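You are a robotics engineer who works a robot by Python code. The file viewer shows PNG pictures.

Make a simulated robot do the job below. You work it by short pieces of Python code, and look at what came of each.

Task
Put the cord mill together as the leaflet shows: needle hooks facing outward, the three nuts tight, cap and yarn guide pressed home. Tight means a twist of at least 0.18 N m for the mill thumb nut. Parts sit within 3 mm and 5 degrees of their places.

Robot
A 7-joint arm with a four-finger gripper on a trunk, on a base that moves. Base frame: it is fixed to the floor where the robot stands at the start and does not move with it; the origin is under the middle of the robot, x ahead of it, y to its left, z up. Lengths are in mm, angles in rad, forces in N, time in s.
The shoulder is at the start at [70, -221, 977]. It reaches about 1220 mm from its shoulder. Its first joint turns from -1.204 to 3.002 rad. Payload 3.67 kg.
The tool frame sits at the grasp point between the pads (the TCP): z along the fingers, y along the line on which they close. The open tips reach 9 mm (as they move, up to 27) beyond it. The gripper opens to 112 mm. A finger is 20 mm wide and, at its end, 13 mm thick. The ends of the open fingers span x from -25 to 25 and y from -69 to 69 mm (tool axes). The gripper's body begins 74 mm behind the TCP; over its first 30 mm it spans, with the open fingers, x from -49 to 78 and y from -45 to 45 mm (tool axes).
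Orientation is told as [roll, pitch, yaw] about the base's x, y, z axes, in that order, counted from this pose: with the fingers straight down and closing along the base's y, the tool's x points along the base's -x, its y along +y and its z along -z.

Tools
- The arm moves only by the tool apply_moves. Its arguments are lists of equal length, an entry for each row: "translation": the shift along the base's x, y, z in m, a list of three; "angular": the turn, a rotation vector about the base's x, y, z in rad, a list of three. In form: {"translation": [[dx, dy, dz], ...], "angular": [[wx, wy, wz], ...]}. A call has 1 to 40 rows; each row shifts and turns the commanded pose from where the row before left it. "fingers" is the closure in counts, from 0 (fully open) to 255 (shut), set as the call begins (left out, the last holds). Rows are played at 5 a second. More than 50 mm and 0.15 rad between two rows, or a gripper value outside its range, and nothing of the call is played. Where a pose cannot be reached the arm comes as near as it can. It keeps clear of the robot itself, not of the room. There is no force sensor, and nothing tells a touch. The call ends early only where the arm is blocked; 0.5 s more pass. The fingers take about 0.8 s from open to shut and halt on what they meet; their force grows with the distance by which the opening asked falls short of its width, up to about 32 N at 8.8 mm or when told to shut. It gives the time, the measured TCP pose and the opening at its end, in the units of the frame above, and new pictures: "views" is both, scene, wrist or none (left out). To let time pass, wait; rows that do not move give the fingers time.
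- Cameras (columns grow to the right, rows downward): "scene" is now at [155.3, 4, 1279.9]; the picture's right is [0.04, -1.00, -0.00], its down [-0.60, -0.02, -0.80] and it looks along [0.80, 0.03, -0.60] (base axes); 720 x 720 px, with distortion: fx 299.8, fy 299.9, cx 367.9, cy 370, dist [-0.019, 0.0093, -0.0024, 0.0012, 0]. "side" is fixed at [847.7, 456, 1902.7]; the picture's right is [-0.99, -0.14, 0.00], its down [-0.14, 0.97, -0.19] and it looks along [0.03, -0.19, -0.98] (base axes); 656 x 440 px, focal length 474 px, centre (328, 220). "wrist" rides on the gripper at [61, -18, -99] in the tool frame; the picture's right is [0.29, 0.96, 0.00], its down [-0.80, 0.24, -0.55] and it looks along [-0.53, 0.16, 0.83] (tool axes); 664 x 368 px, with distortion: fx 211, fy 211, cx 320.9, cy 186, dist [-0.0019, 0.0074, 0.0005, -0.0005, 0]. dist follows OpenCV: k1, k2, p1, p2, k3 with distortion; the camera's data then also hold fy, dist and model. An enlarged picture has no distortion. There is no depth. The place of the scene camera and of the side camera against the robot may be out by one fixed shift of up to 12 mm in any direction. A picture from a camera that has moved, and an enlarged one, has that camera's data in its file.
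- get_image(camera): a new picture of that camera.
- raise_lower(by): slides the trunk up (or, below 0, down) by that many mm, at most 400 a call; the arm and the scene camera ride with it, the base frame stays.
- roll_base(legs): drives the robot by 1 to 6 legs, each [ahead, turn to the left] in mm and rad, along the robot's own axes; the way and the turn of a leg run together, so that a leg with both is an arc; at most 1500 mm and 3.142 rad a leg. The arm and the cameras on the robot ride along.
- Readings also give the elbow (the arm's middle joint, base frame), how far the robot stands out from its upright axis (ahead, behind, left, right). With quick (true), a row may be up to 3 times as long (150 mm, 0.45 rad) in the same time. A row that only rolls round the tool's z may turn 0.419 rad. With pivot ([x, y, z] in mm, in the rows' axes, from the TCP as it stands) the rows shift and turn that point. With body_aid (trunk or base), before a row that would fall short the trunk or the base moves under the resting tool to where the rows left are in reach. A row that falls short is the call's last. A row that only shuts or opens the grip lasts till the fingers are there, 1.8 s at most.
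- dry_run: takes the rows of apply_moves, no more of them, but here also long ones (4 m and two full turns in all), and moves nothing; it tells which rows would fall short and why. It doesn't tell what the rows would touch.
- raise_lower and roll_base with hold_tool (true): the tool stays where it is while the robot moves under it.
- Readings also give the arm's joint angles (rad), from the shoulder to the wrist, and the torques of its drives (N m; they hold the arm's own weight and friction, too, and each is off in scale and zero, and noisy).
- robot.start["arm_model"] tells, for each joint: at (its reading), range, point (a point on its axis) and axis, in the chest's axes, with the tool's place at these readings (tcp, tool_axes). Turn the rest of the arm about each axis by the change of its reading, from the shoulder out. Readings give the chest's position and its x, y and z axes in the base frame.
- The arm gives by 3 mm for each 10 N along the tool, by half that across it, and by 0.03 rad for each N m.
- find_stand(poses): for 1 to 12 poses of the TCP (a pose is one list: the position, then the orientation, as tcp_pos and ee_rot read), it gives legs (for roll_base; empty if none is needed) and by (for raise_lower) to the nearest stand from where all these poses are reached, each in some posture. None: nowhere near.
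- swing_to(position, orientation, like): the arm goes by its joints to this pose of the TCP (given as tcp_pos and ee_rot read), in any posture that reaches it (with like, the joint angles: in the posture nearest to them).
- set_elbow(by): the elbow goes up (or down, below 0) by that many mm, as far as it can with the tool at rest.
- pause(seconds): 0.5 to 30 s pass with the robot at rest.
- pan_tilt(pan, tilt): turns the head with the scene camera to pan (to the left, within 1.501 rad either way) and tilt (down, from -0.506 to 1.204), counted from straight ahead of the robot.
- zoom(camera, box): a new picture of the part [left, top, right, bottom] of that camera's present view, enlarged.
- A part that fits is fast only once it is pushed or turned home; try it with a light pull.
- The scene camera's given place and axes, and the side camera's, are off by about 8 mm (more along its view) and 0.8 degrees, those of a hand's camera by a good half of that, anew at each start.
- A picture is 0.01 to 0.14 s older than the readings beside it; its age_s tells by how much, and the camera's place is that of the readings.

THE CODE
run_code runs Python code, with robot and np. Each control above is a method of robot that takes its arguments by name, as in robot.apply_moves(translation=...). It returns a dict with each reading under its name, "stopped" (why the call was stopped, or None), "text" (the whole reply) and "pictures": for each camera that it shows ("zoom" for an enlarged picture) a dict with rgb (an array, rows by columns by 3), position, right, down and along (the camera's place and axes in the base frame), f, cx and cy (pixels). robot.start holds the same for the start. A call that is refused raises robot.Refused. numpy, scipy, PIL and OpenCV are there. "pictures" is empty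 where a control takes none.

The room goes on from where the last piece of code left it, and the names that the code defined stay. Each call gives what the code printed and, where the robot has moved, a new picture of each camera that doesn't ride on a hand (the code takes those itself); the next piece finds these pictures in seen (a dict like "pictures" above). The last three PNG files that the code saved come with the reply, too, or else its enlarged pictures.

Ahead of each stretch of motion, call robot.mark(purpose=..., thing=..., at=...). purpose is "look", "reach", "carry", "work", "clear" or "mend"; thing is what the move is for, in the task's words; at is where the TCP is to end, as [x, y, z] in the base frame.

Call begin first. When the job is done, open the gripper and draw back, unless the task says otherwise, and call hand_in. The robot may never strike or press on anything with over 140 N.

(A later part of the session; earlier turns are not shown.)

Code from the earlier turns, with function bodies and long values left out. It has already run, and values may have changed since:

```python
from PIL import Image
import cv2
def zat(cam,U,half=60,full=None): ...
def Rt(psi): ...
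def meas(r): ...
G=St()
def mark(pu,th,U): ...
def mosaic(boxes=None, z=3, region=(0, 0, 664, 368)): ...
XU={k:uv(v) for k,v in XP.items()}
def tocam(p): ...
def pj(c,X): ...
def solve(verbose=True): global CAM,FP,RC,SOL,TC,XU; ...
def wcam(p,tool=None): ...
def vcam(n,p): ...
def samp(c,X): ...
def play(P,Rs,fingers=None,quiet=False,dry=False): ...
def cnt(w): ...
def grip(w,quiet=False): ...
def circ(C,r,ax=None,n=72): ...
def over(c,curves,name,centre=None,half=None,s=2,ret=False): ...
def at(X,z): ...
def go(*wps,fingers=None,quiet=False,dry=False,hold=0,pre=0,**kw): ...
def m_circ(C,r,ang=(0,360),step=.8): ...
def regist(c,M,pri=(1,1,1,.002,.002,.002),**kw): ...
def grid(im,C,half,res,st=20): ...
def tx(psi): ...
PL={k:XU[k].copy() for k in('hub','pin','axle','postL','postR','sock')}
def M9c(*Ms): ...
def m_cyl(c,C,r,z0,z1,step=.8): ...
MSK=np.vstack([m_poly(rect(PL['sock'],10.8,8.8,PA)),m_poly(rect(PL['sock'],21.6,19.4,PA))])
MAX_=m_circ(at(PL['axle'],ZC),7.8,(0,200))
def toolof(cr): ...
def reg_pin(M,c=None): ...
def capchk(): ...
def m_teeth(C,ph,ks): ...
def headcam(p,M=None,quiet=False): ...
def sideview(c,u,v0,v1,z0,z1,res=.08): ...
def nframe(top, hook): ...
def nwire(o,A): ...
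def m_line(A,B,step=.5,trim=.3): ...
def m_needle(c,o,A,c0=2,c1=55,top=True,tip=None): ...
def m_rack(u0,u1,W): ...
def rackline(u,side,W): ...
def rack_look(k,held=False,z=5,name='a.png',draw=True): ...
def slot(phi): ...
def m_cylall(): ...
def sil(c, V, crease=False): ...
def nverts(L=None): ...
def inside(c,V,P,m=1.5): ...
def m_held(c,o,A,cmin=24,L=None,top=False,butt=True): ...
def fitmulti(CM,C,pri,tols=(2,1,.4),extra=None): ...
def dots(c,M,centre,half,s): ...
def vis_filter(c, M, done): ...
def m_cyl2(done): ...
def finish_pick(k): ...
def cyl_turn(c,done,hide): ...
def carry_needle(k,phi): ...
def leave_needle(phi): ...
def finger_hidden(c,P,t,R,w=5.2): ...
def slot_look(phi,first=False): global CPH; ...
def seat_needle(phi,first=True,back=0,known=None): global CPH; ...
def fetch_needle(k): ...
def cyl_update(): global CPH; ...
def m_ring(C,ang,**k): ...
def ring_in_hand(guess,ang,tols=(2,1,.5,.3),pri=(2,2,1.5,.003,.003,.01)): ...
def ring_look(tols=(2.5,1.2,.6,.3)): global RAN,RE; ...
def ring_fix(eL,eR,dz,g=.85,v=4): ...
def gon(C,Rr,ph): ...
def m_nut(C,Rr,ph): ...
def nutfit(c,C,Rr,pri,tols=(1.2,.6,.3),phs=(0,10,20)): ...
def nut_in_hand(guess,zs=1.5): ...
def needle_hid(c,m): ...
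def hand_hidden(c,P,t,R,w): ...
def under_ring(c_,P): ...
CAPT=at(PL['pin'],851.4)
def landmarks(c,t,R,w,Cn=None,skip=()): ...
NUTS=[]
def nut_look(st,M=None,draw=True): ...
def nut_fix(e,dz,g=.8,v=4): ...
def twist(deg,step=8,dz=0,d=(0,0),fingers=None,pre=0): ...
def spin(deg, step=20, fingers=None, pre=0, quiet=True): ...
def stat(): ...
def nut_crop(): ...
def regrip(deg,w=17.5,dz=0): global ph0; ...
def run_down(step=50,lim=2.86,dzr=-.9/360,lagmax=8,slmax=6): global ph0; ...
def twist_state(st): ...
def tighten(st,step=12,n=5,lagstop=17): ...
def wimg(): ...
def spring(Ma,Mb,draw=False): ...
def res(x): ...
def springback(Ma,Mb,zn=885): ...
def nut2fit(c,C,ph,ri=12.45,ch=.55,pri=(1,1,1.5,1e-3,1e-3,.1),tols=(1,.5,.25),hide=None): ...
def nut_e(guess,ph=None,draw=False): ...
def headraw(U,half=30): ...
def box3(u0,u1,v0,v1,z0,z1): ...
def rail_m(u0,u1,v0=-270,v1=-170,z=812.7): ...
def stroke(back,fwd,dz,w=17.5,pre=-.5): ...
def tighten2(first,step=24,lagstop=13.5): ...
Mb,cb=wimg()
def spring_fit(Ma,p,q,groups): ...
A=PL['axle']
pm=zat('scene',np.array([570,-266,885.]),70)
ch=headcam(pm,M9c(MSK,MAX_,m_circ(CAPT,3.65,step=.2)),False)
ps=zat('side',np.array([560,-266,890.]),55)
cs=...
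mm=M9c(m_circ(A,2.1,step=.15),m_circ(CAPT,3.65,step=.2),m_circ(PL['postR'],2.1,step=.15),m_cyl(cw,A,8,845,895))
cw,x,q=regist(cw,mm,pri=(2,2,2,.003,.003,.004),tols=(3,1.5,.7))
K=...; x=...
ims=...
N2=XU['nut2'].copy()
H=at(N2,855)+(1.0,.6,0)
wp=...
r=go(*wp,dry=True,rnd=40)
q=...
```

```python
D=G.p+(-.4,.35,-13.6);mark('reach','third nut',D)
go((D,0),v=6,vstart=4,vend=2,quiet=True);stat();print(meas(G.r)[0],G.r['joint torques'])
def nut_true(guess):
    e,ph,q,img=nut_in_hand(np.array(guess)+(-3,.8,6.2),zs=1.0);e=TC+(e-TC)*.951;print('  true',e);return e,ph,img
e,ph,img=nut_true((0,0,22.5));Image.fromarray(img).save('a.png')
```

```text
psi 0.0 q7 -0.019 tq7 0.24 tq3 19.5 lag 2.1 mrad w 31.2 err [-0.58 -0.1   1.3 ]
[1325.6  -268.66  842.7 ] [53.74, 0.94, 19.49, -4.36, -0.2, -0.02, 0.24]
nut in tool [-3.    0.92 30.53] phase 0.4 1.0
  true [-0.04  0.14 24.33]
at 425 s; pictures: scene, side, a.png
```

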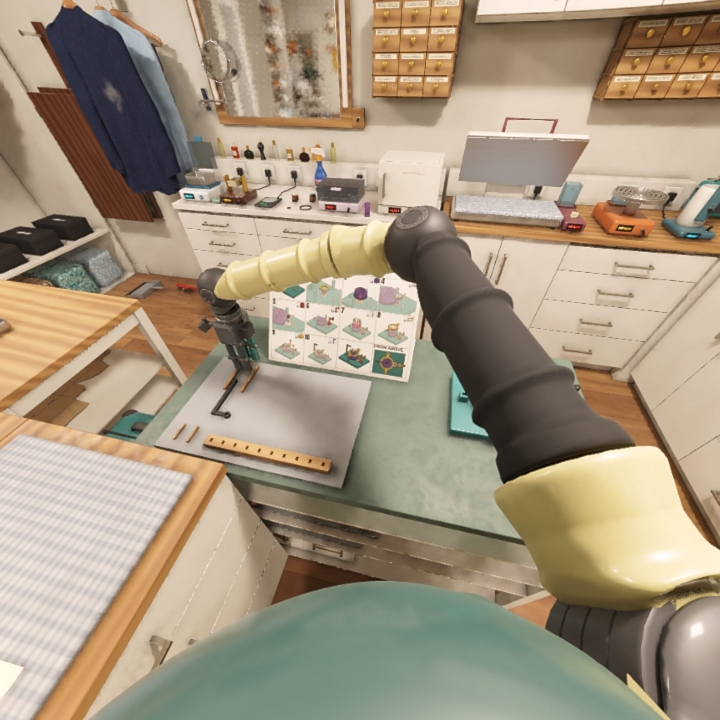

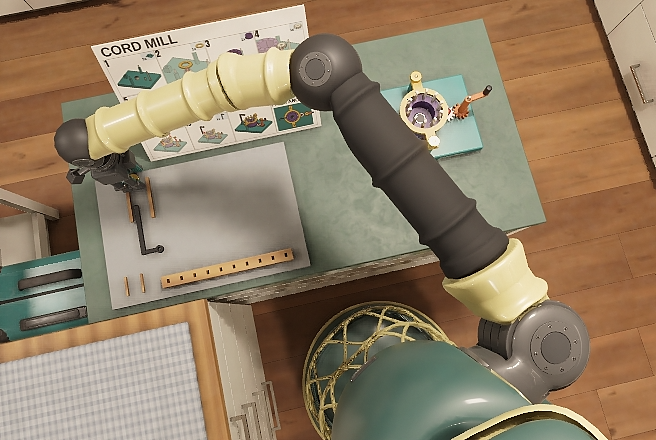

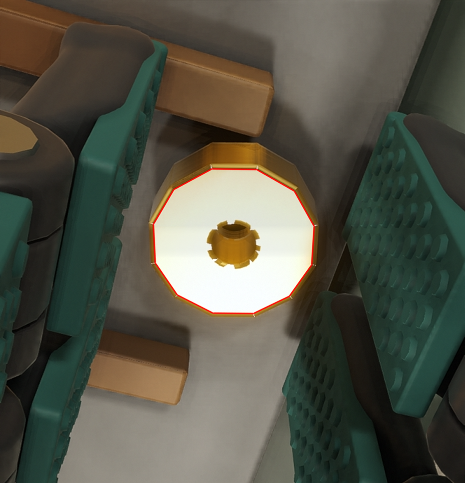

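```python
play([G.p+(.3,0,1.6)],[G.R],quiet=True);stat()
grip(0)
e,ph,img=nut_true((0,0,24));Image.fromarray(nut_crop()).save('b.png')
```

```text
psi 0.0 q7 -0.017 tq7 0.23 tq3 20.1 lag 2.1 mrad w 31.2 err [-2.03 -1.17  1.  ]
t 426.6 tcp [1324.65 -269.48  844.2 ] err [-1.83 -0.92  1.2 ] rot err mrad [ 3.  -4.   2.1] w 21.9 q [ 1.74  0.15  1.11  1.26  1.88  1.21 -0.02] stop None
nut in tool [-3.4   0.56 30.39] phase 29.7 1.0
  true [-0.42 -0.2  24.2 ]
at 427 s; pictures: scene, side, b.png
```

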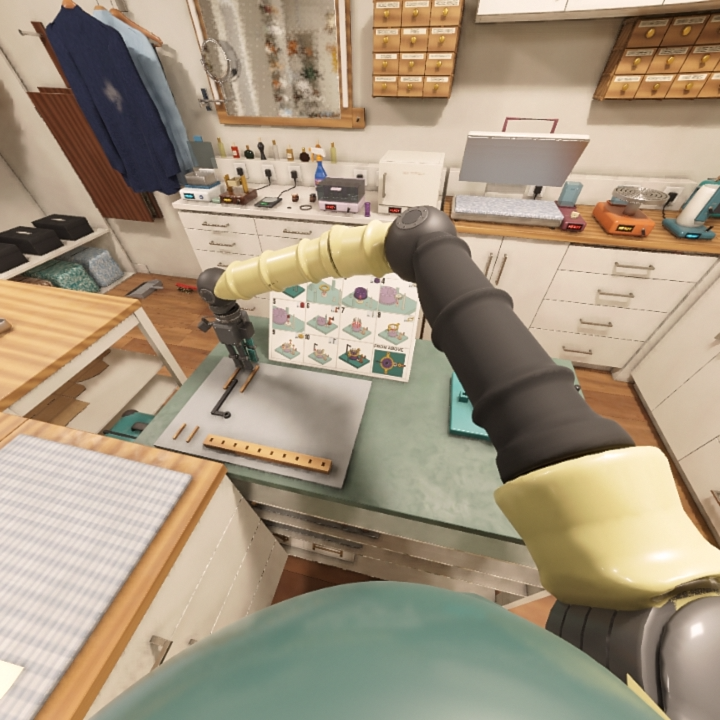

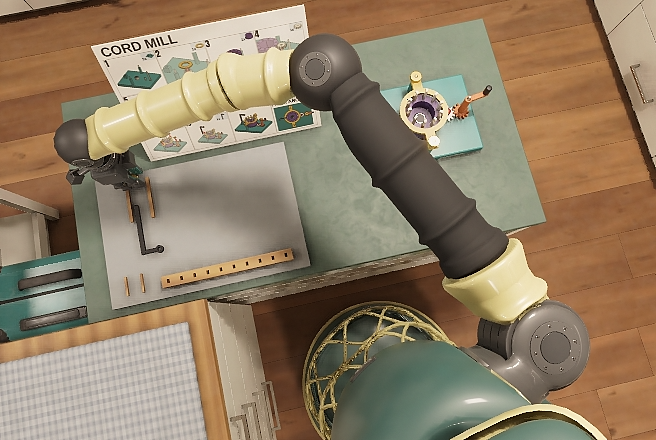

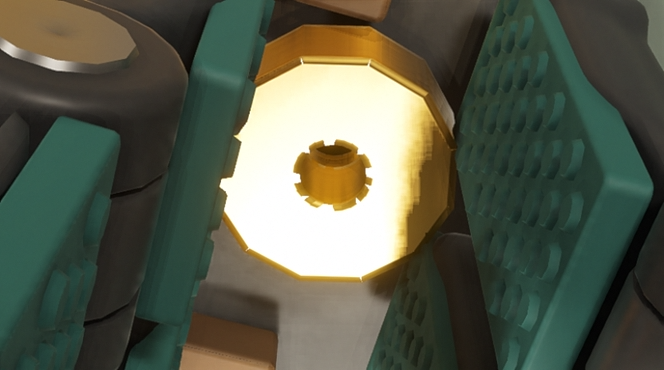

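```python
NE=np.array([-.3,-.2,24.1]);psA=129.
HA=A+(0,0,17)-Rt(psA)@NE-np.array([-1,-1.5,-3.8])
wp=[(G.p+(0,0,30),0),(G.p+(-25,3,95),10),(np.array([830,-268,990.]),90),(at(HA,990),psA),(HA,psA)]
r=go(*wp,dry=True,rnd=35);print(r['text'])
if 'every row' in r['text']:
    mark('carry','third nut',HA)
    go(*wp,rnd=35,v=42,vstart=5,vend=4,acc=10)
    e2,ph2,q,img=nut_in_hand(NE);print(TC+(e2-TC)*(24.1-TC[2])/(e2-TC)[2])
    d=nut_look('axle')
```

```text
every row is in reach
t 432.0 tcp [ 530.46 -264.55  953.  ] err [-0.16 -0.18 -1.13] rot err mrad [ 2.67 -1.7   2.62] w 21.9 q [ 2.16  1.83  1.13  2.21  1.54  1.76 -2.88] stop None
nut in tool [-0.17 -0.23 23.53] phase 29.7 0.94
[-0.45 -0.16 24.1 ]
reg 0.88 292 off [ 0.19 -2.13 -1.84] NUT TOP-STUD [ 1.19 -0.53 18.95] tilt [0.11 4.39] q7 -2.882 tq [22.86  0.37]
at 432 s; pictures: scene, side, a.png
```

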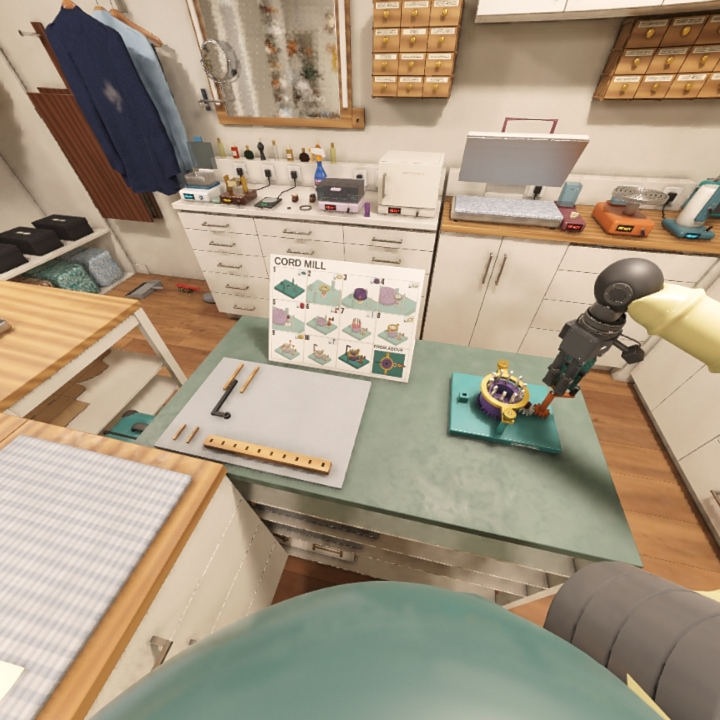

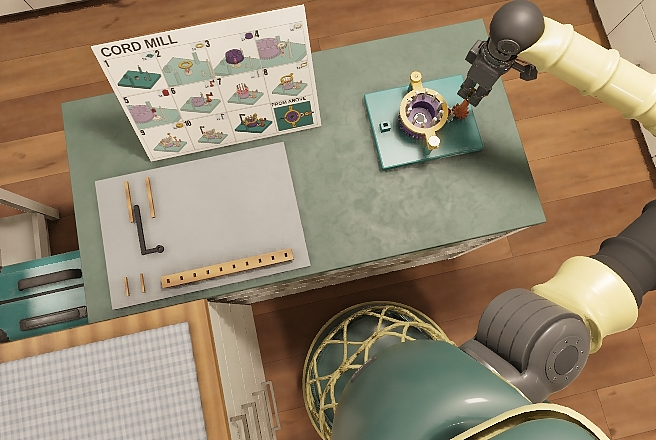

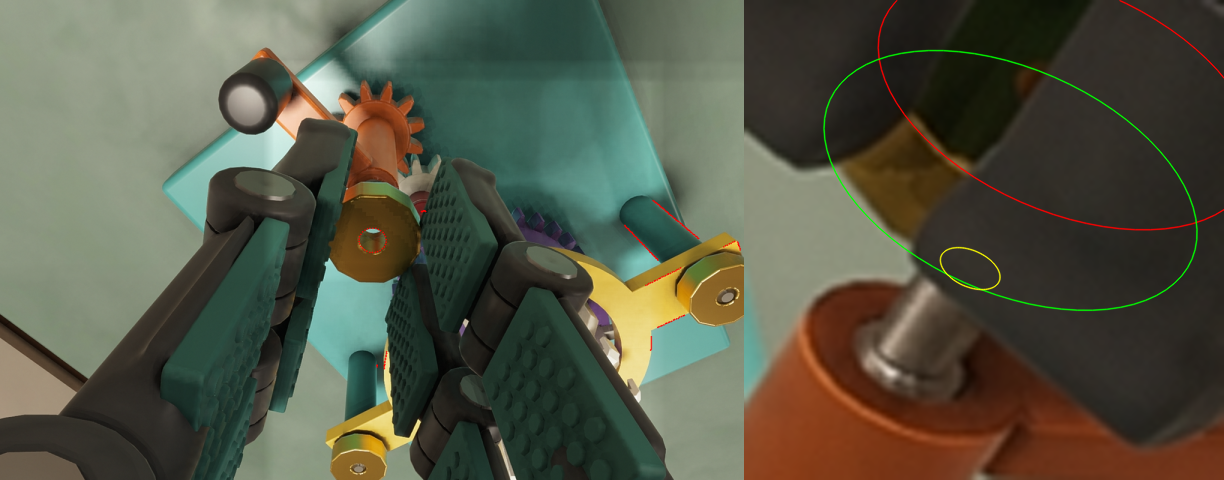

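```python
landmarks0=landmarks
def landmarks(c,t,R,w,Cn=None,skip=()):
    m=landmarks0(c,t,R,w,Cn,skip)
    x=M9c(m_cyl(c,A,8,840,892,.5),m_circ(PL['postL'],2.1,step=.15),m_circ(PL['postR'],2.1,step=.15))
    x=x[((x[:,:3]-c['t'])@c['R'][2])>20];hid=hand_hidden(c,x[:,:3],t,R,w)
    if Cn is not None: hid|=inside(c,np.vstack([circ(Cn,13.3),circ(Cn-(0,0,10),13.3)]),x[:,:3],3)
    x=x[~hid];u_=pj(c,x[:,:3]);x=x[(u_>12).all(1)&(u_<np.array(c['rgb'].shape[1::-1])-12).all(1)]
    return np.vstack([m,x])
NE=np.array([-.2,-.22,23.6])
d=nut_look('axle',draw=False)
nut_fix(d,d[2]-13.3,g=.85)
d=nut_look('axle')
```

```text
reg 0.77 481 off [ 0.08 -2.43 -1.27] NUT TOP-STUD [ 0.98 -0.78 20.03] tilt [-1.03  3.51] q7 -2.882 tq [22.86  0.37]
reg 0.72 529 off [-0.72 -2.18 -0.75] NUT TOP-STUD [-0.63  0.14 13.82] tilt [-0.04  3.77] q7 -2.887 tq [25.26  0.42]
at 433 s; pictures: scene, side, a.png
```

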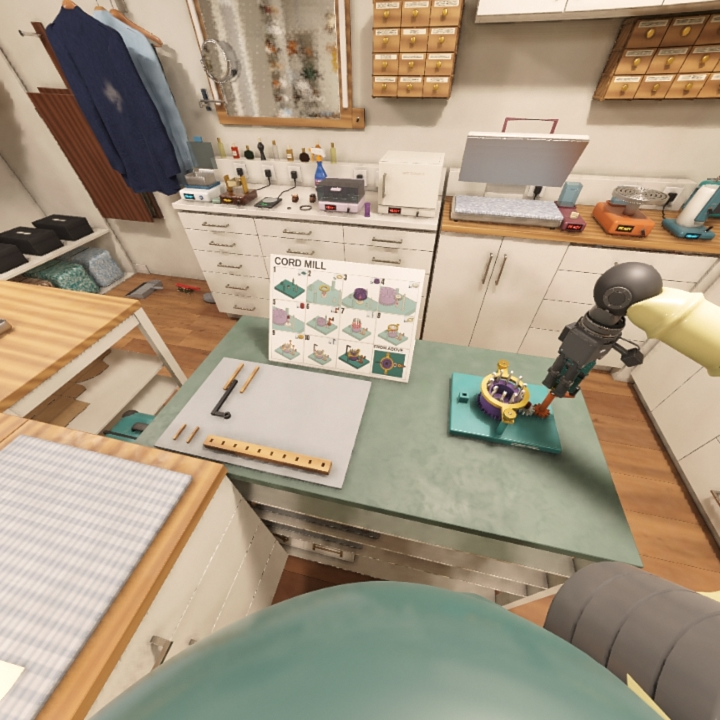

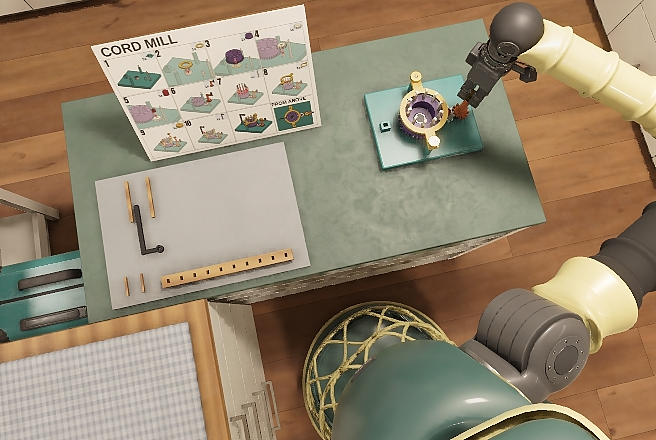

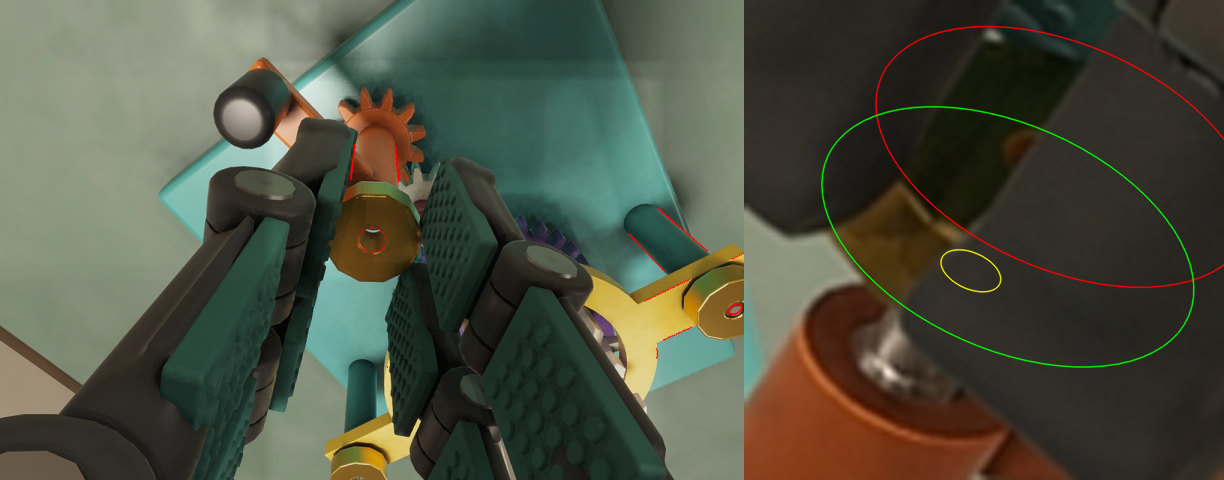

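```python
mark('carry','third nut',G.p+(0,0,-11))
go((G.p+(.3,-.1,-6),G.psi),v=2.5,vstart=2,vend=2,quiet=True);stat()
d=nut_look('axle')
Image.fromarray(nut_crop()).save('b.png')
```

```text
psi 129.0 q7 -2.889 tq7 0.20 tq3 24.7 lag 2.6 mrad w 21.9 err [-1.9  -0.54 -0.6 ]
reg 0.71 513 off [-0.85 -2.57 -0.33] NUT TOP-STUD [-0.44 -0.31  8.24] tilt [1.01 5.54] q7 -2.889 tq [24.68  0.2 ]
at 434 s; pictures: scene, side, a.png, b.png
```

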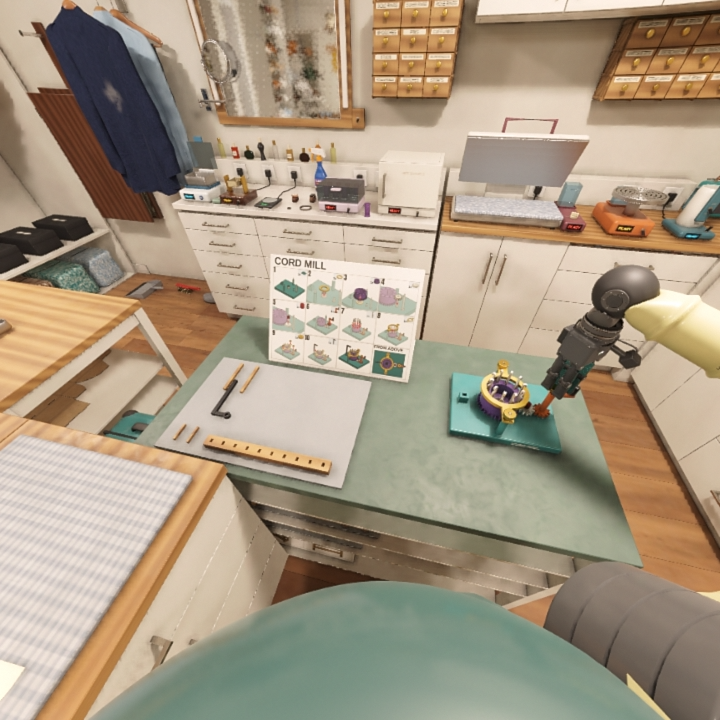

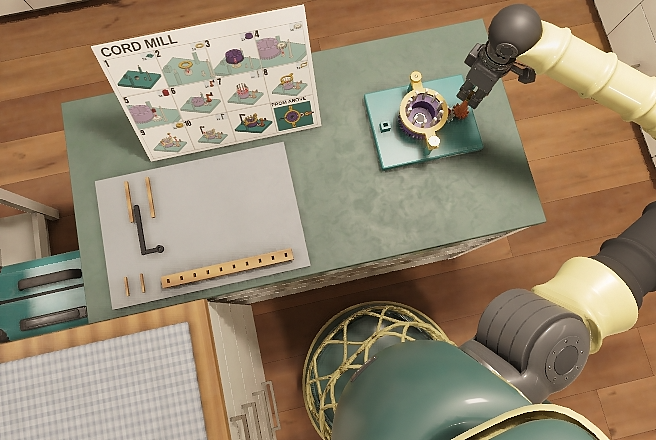

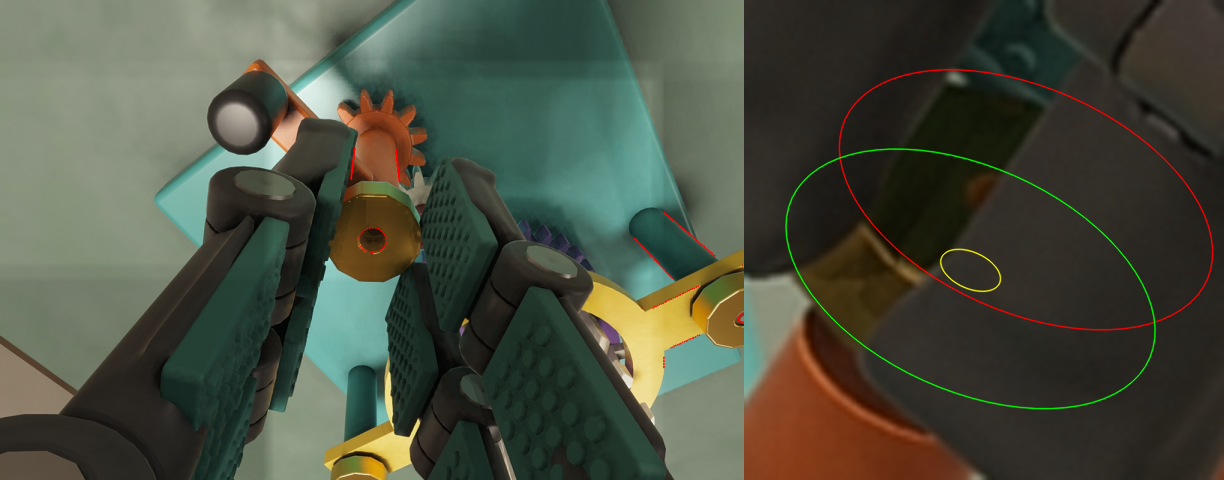

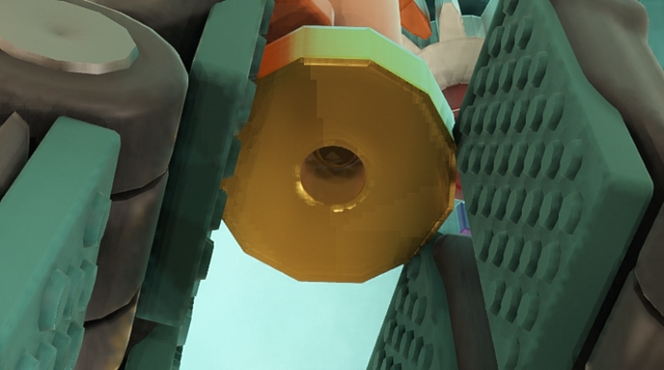

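```python
go((G.p+(.2,.1,-7.0),G.psi),v=3,vstart=2.5,vend=1.5,quiet=True);stat()
d=nut_look('axle',draw=False);crops=[nut_crop()]
def knob_look(draw=True):
    cr=G.last['cr'];best=None
    M=mosaic(z=4,region=(60,0,600,300));c=wcam(M);t,R=M['tool'];t2,R2=G.last['t'],G.last['R']
    c=dict(c,t=t2+R2@R.T@(c['t']-t),R=c['R']@R@R2.T)
    return c
if d[2]<4.5:
    mark('work','third nut',G.p)
    spin(72,step=13)
    d=nut_look('axle');crops.append(nut_crop())
    M=mosaic(z=4,region=(150,20,520,260));Image.fromarray(M['rgb']).save('c.png')
    ps=zat('side',np.array([505,-268,915.]),30);pm=zat('scene',np.array([505,-268,915.]),36)
    Image.fromarray(np.hstack([cv2.resize(ps['rgb'],(894,600)),cv2.resize(pm['rgb'],(600,600))])).save('b.png')
```

```text
psi 129.0 q7 -2.885 tq7 0.21 tq3 14.4 lag 0.6 mrad w 21.9 err [-1.18 -1.3   4.6 ]
reg 0.75 512 off [-0.53 -2.32  4.95] NUT TOP-STUD [ 0.03 -0.09  6.52] tilt [-1.36 -0.07] q7 -2.885 tq [14.43  0.21]
at 435 s; pictures: scene, side, 1732_zoom.png, 1733_zoom.png, 1734_zoom.png
```

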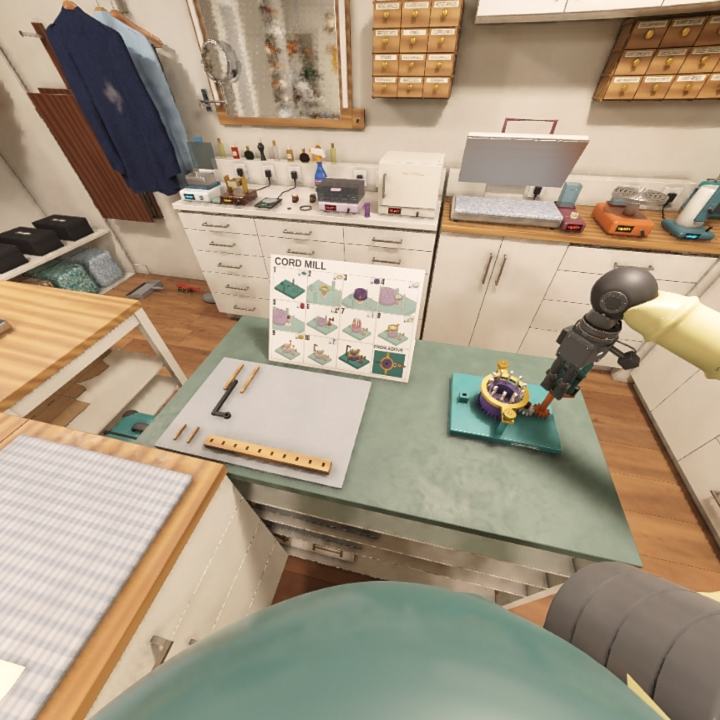

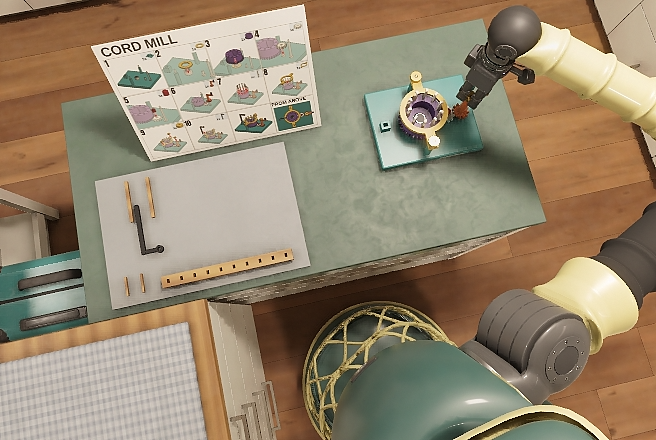

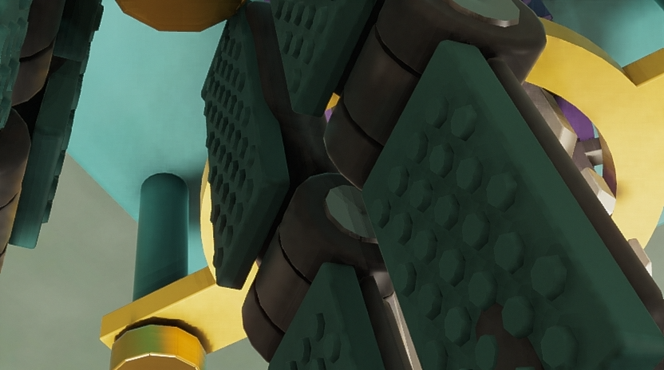

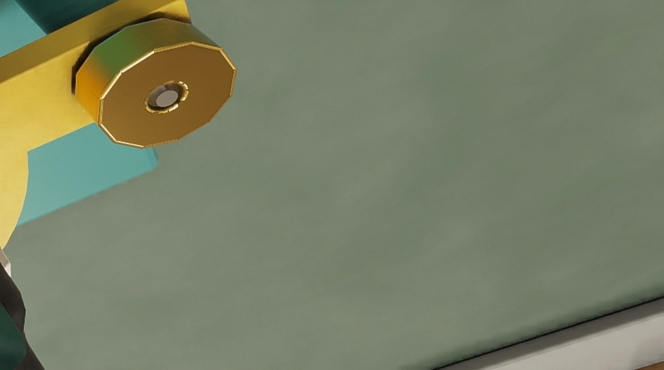

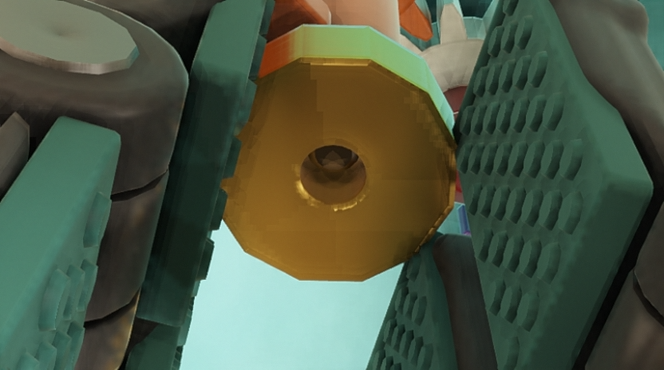

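```python
mark('work','third nut',G.p+(0,0,3))
twist(72,step=8,dz=2.8)
d=nut_look('axle');e,ph,q,img=nut_in_hand(NE)
M=mosaic(z=4,region=(150,20,520,260));Image.fromarray(M['rgb']).save('c.png')
ps=zat('side',np.array([505,-268,915.]),30);pm=zat('scene',np.array([505,-268,915.]),36)
Image.fromarray(np.hstack([cv2.resize(ps['rgb'],(894,600)),cv2.resize(pm['rgb'],(600,600))])).save('b.png')
```

```text
psi 57.0 q7 -1.630 tq7 0.26 tq3 19.4 lag 5.3 mrad w 21.6 err [-0.93 -1.5   1.4 ]
reg 0.81 1078 off [ 0.02 -2.47  1.07] NUT TOP-STUD [0.27 0.04 5.44] tilt [-3.72  1.75] q7 -1.63 tq [19.38  0.26]
nut in tool [-0.16 -0.2  23.75] phase 0.1 0.9
at 437 s; pictures: scene, side, a.png, c.png, b.png
```

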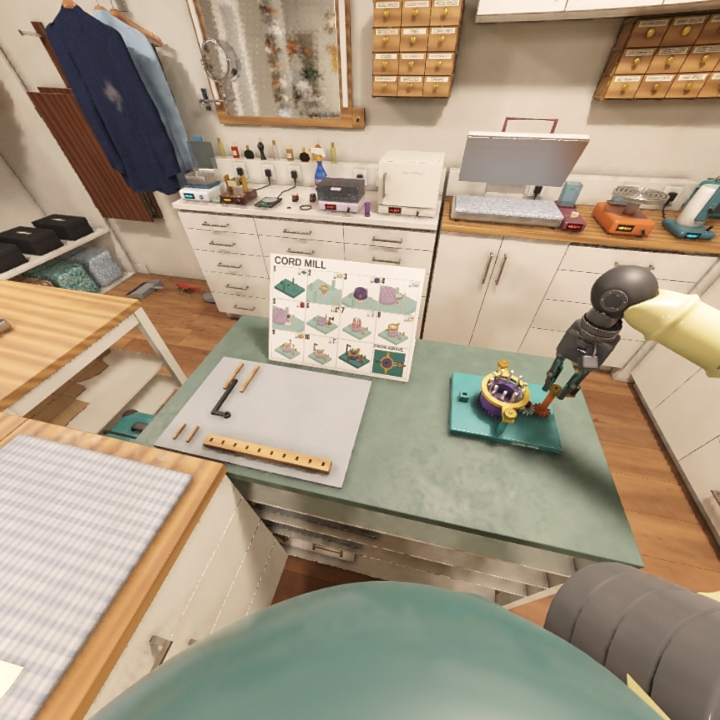

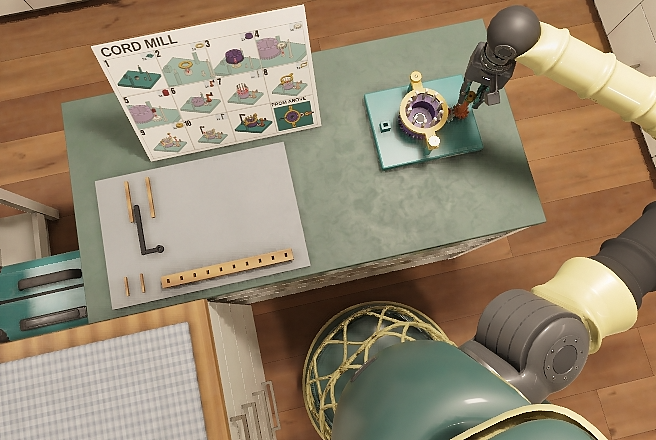

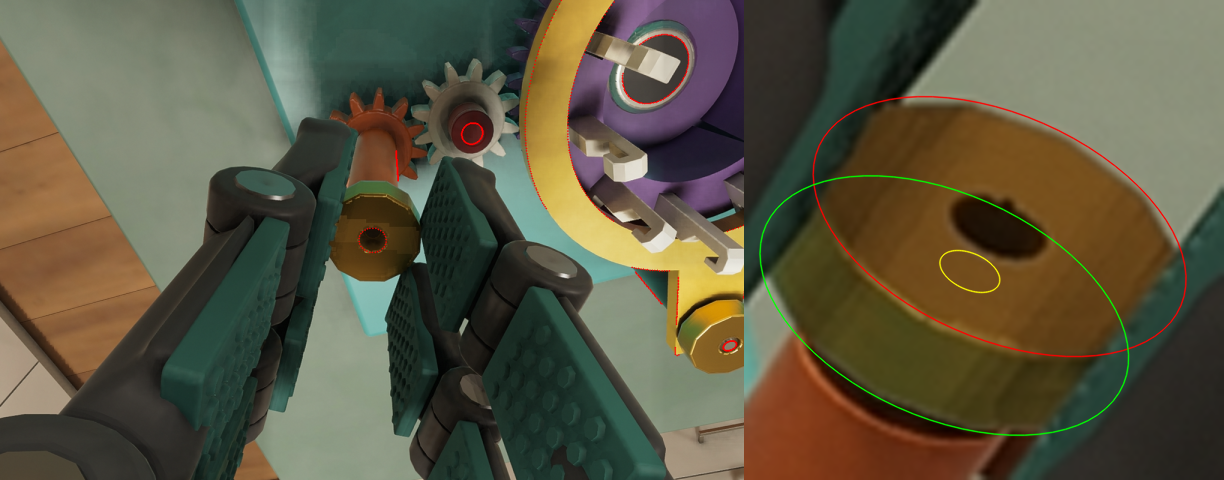

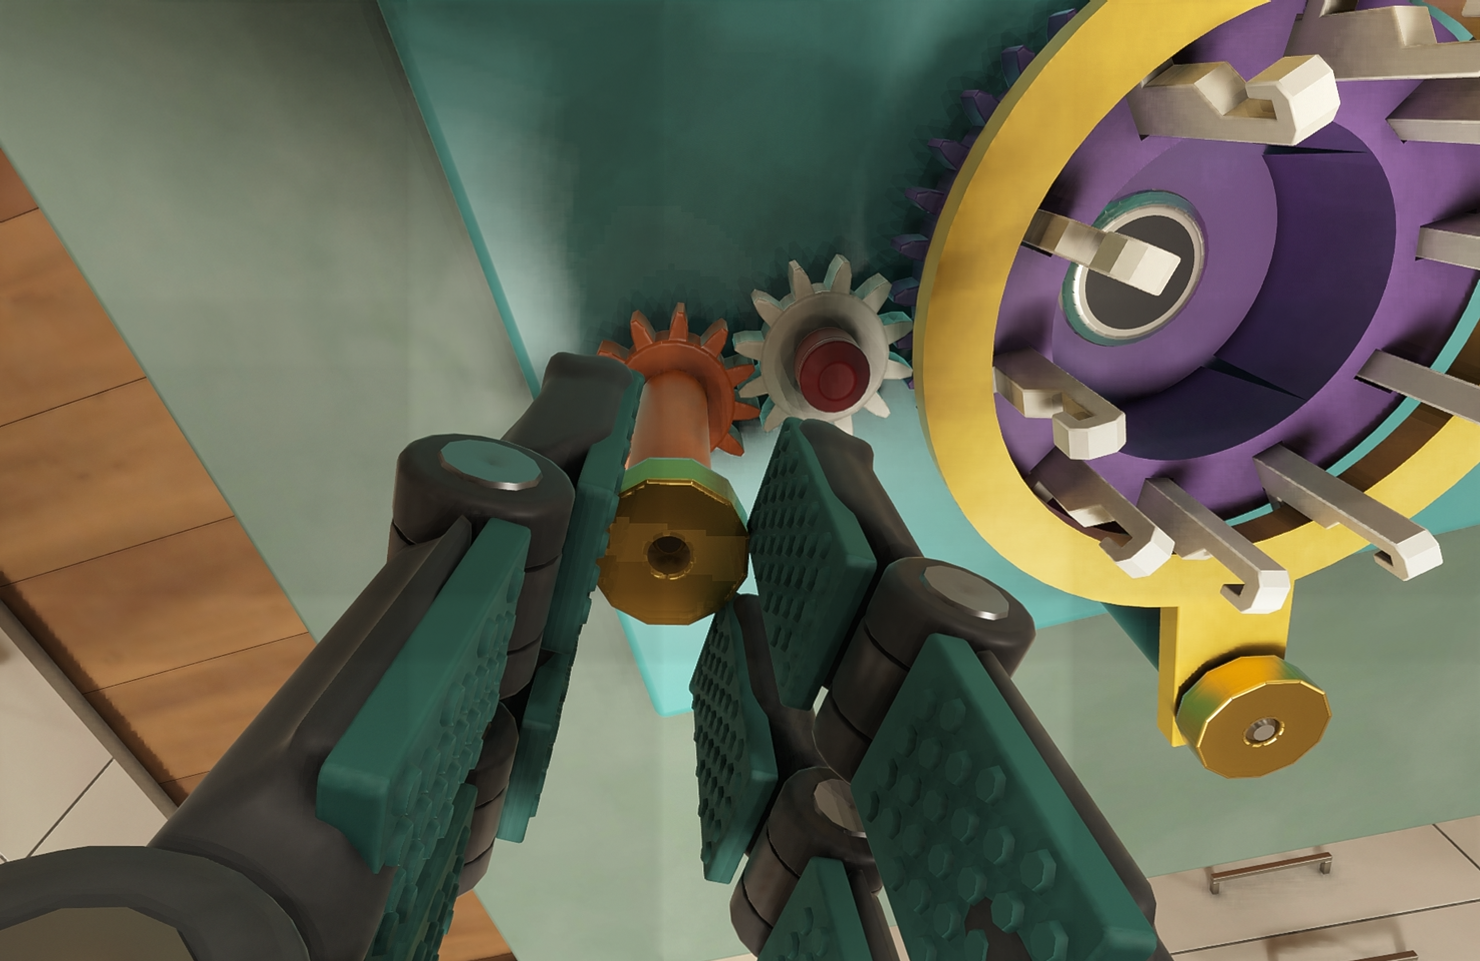

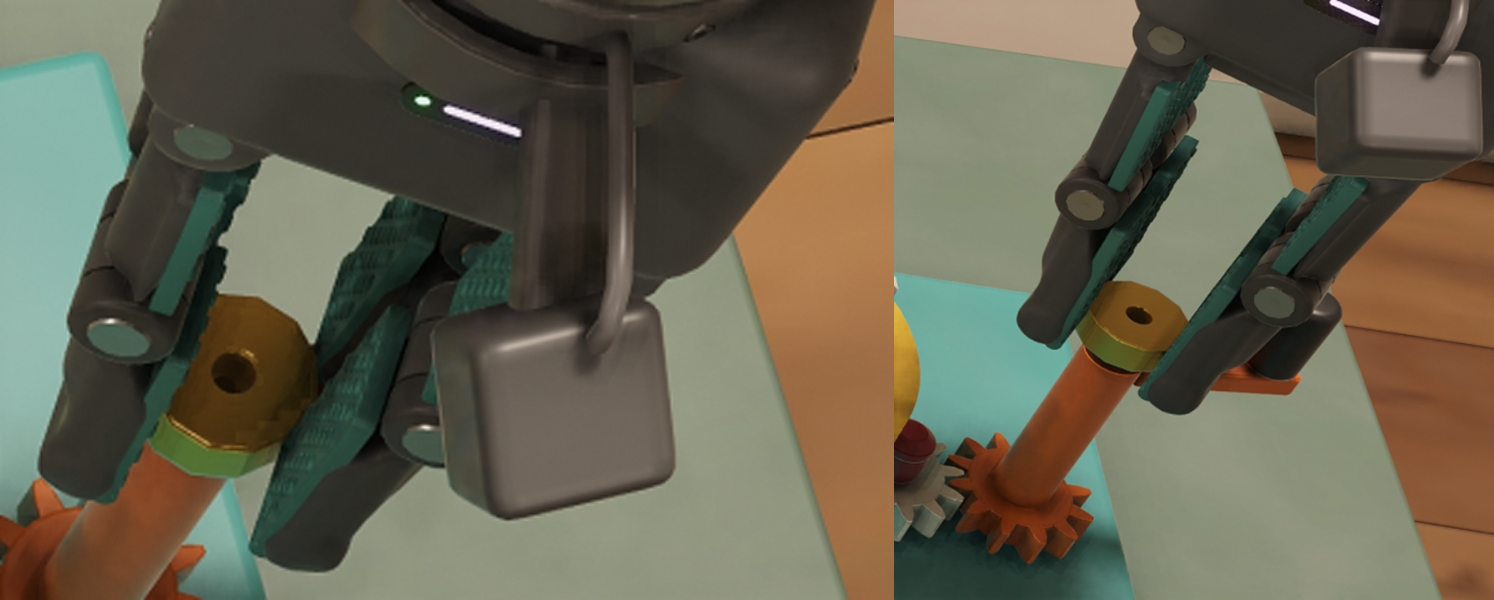

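```python
def crank_ang(draw=True):
    # from the gear-independent knob or arm, whichever the head camera sees
    pm=zat('scene',np.array([570,-266,885.]),70);ch=headcam(pm,M9c(MSK,m_circ(CAPT,3.65,step=.2),m_circ(PL['postL'],2.1,step=.15),m_circ(PL['postR'],2.1,step=.15),m_cyl(tocam(pm),A,8,845,880)),True)
    cur=[]
    for a in(188,180):
        d_=np.array([np.cos(np.radians(a)),np.sin(np.radians(a)),0]);n_=np.array([-d_[1],d_[0],0]);o=at(A,896.5)
        cur.append(np.array([o+8*d_+5.5*n_,o+49*d_+5.5*n_,o+49*d_-5.5*n_,o+8*d_-5.5*n_]));cur.append(circ(o+42.64*d_,7))
    return over(ch,cur,None,at(A+(-22,0,0),900),130,2.5,True)
i0=crank_ang()
spin(40,step=10)
i1=crank_ang();Image.fromarray(np.hstack([i0,i1])).save('b.png')
```

```text
psi 17.0 q7 -0.932 tq7 0.06 tq3 18.3 lag 6.4 mrad w 21.6 err [-0.84 -1.54  1.3 ]
at 438 s; pictures: scene, side, b.png
```

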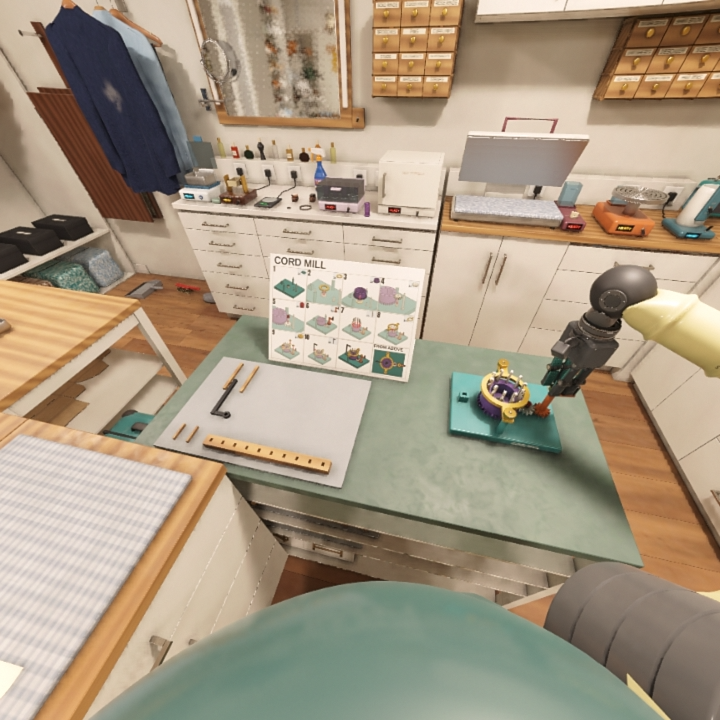

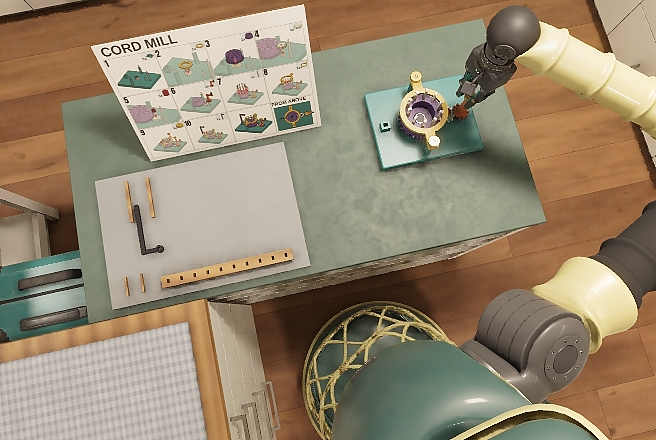

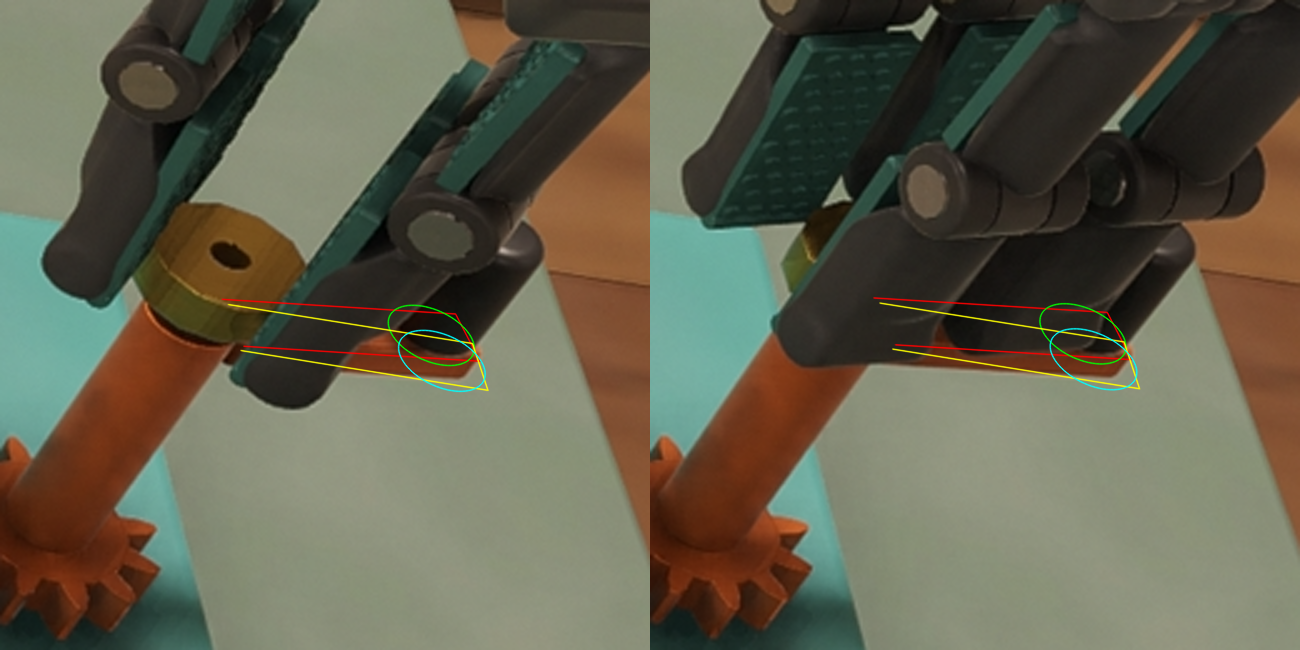

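```python
spin(216,step=16)
e,ph,q,img=nut_in_hand(NE);crops=[nut_crop()];d=nut_look('axle',draw=False)
i1=crank_ang();Image.fromarray(np.hstack([cv2.resize(i1,(370,370))]+crops)).save('b.png')
```

```text
psi -199.0 q7 2.840 tq7 0.21 tq3 18.3 lag -0.9 mrad w 21.6 err [-0.65  0.1   0.6 ]
nut in tool [ 0.05 -0.23 23.27] phase 0.3 0.83
reg 0.56 91 off [-0.96  1.64  0.52] NUT TOP-STUD [-0.24  3.96  4.89] tilt [-1.53  3.15] q7 2.84 tq [18.32  0.21]
at 441 s; pictures: scene, side, b.png
```

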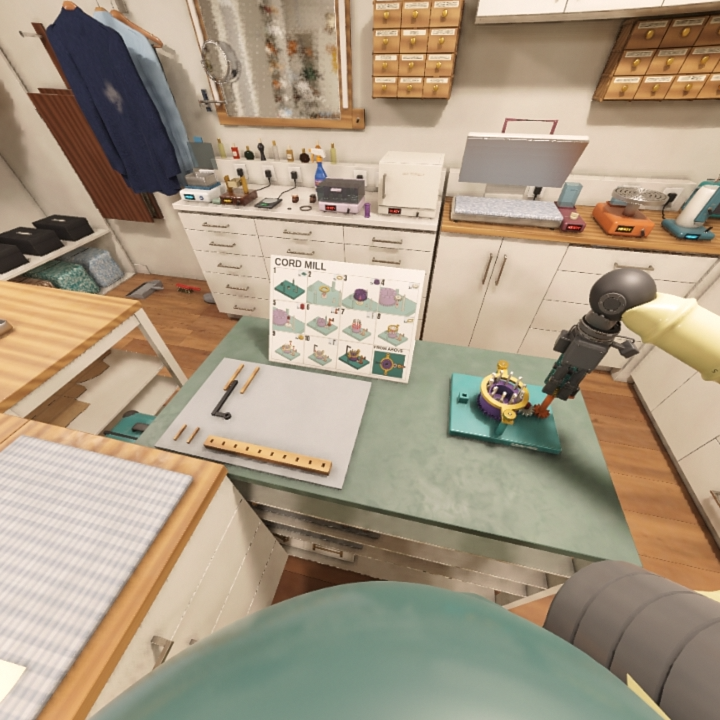

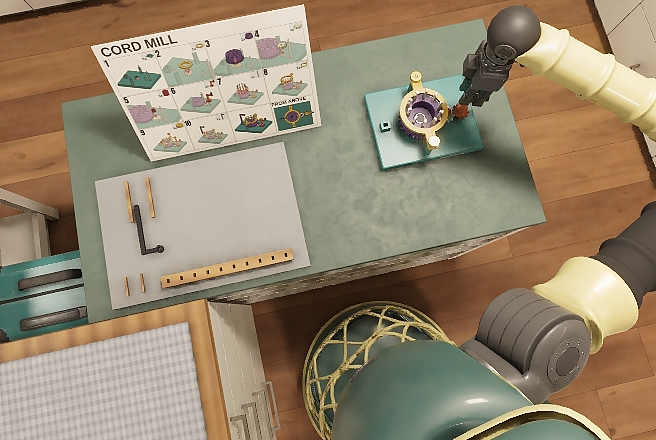

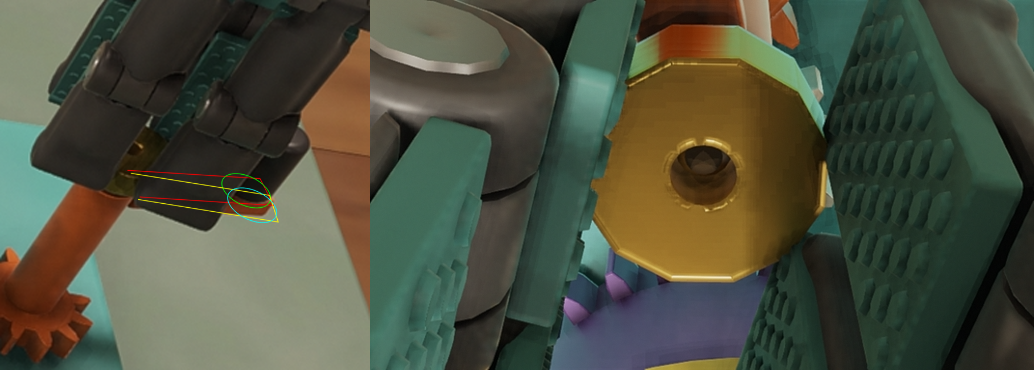

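```python
def hop(dz=-.3,to=120.,lift=23,d=(0,0)):
    p0=G.p.copy();ps0=G.psi;p1=p0+(d[0],d[1],dz);top=p0+(0,0,lift)
    play([p0],[G.R],fingers=cnt(30),quiet=True)
    P=[p0+(0,0,lift*.3),p0+(0,0,lift*.75),top];ps=[ps0,ps0,ps0+5]
    n=int(np.ceil((to-4-ps[-1])/22.5));w=np.ones(n+1);w[0]=w[-1]=.5;f=np.cumsum(w)/w.sum();a0=ps[-1]
    P+=[top]*len(f);ps+=list(a0+(to-4-a0)*f)
    for k,a in((.8,to),(.45,to),(.17,to),(.04,to),(0,to)): P.append(p1+(top-p1)*k);ps.append(a)
    play(P,[Rt(a) for a in ps],quiet=True);G.psi=to;stat()
mark('work','third nut',G.p)
hop()
e,ph,q,img=nut_in_hand(NE);Image.fromarray(img).save('a.png')
i1=crank_ang();Image.fromarray(i1).save('b.png')
```

```text
psi 120.0 q7 -2.733 tq7 0.26 tq3 22.8 lag 2.7 mrad w 29.4 err [-0.96 -0.42 -2.  ]
nut in tool [-0.26 -0.08 21.38] phase 10.9 0.99
at 447 s; pictures: scene, side, a.png, b.png
```

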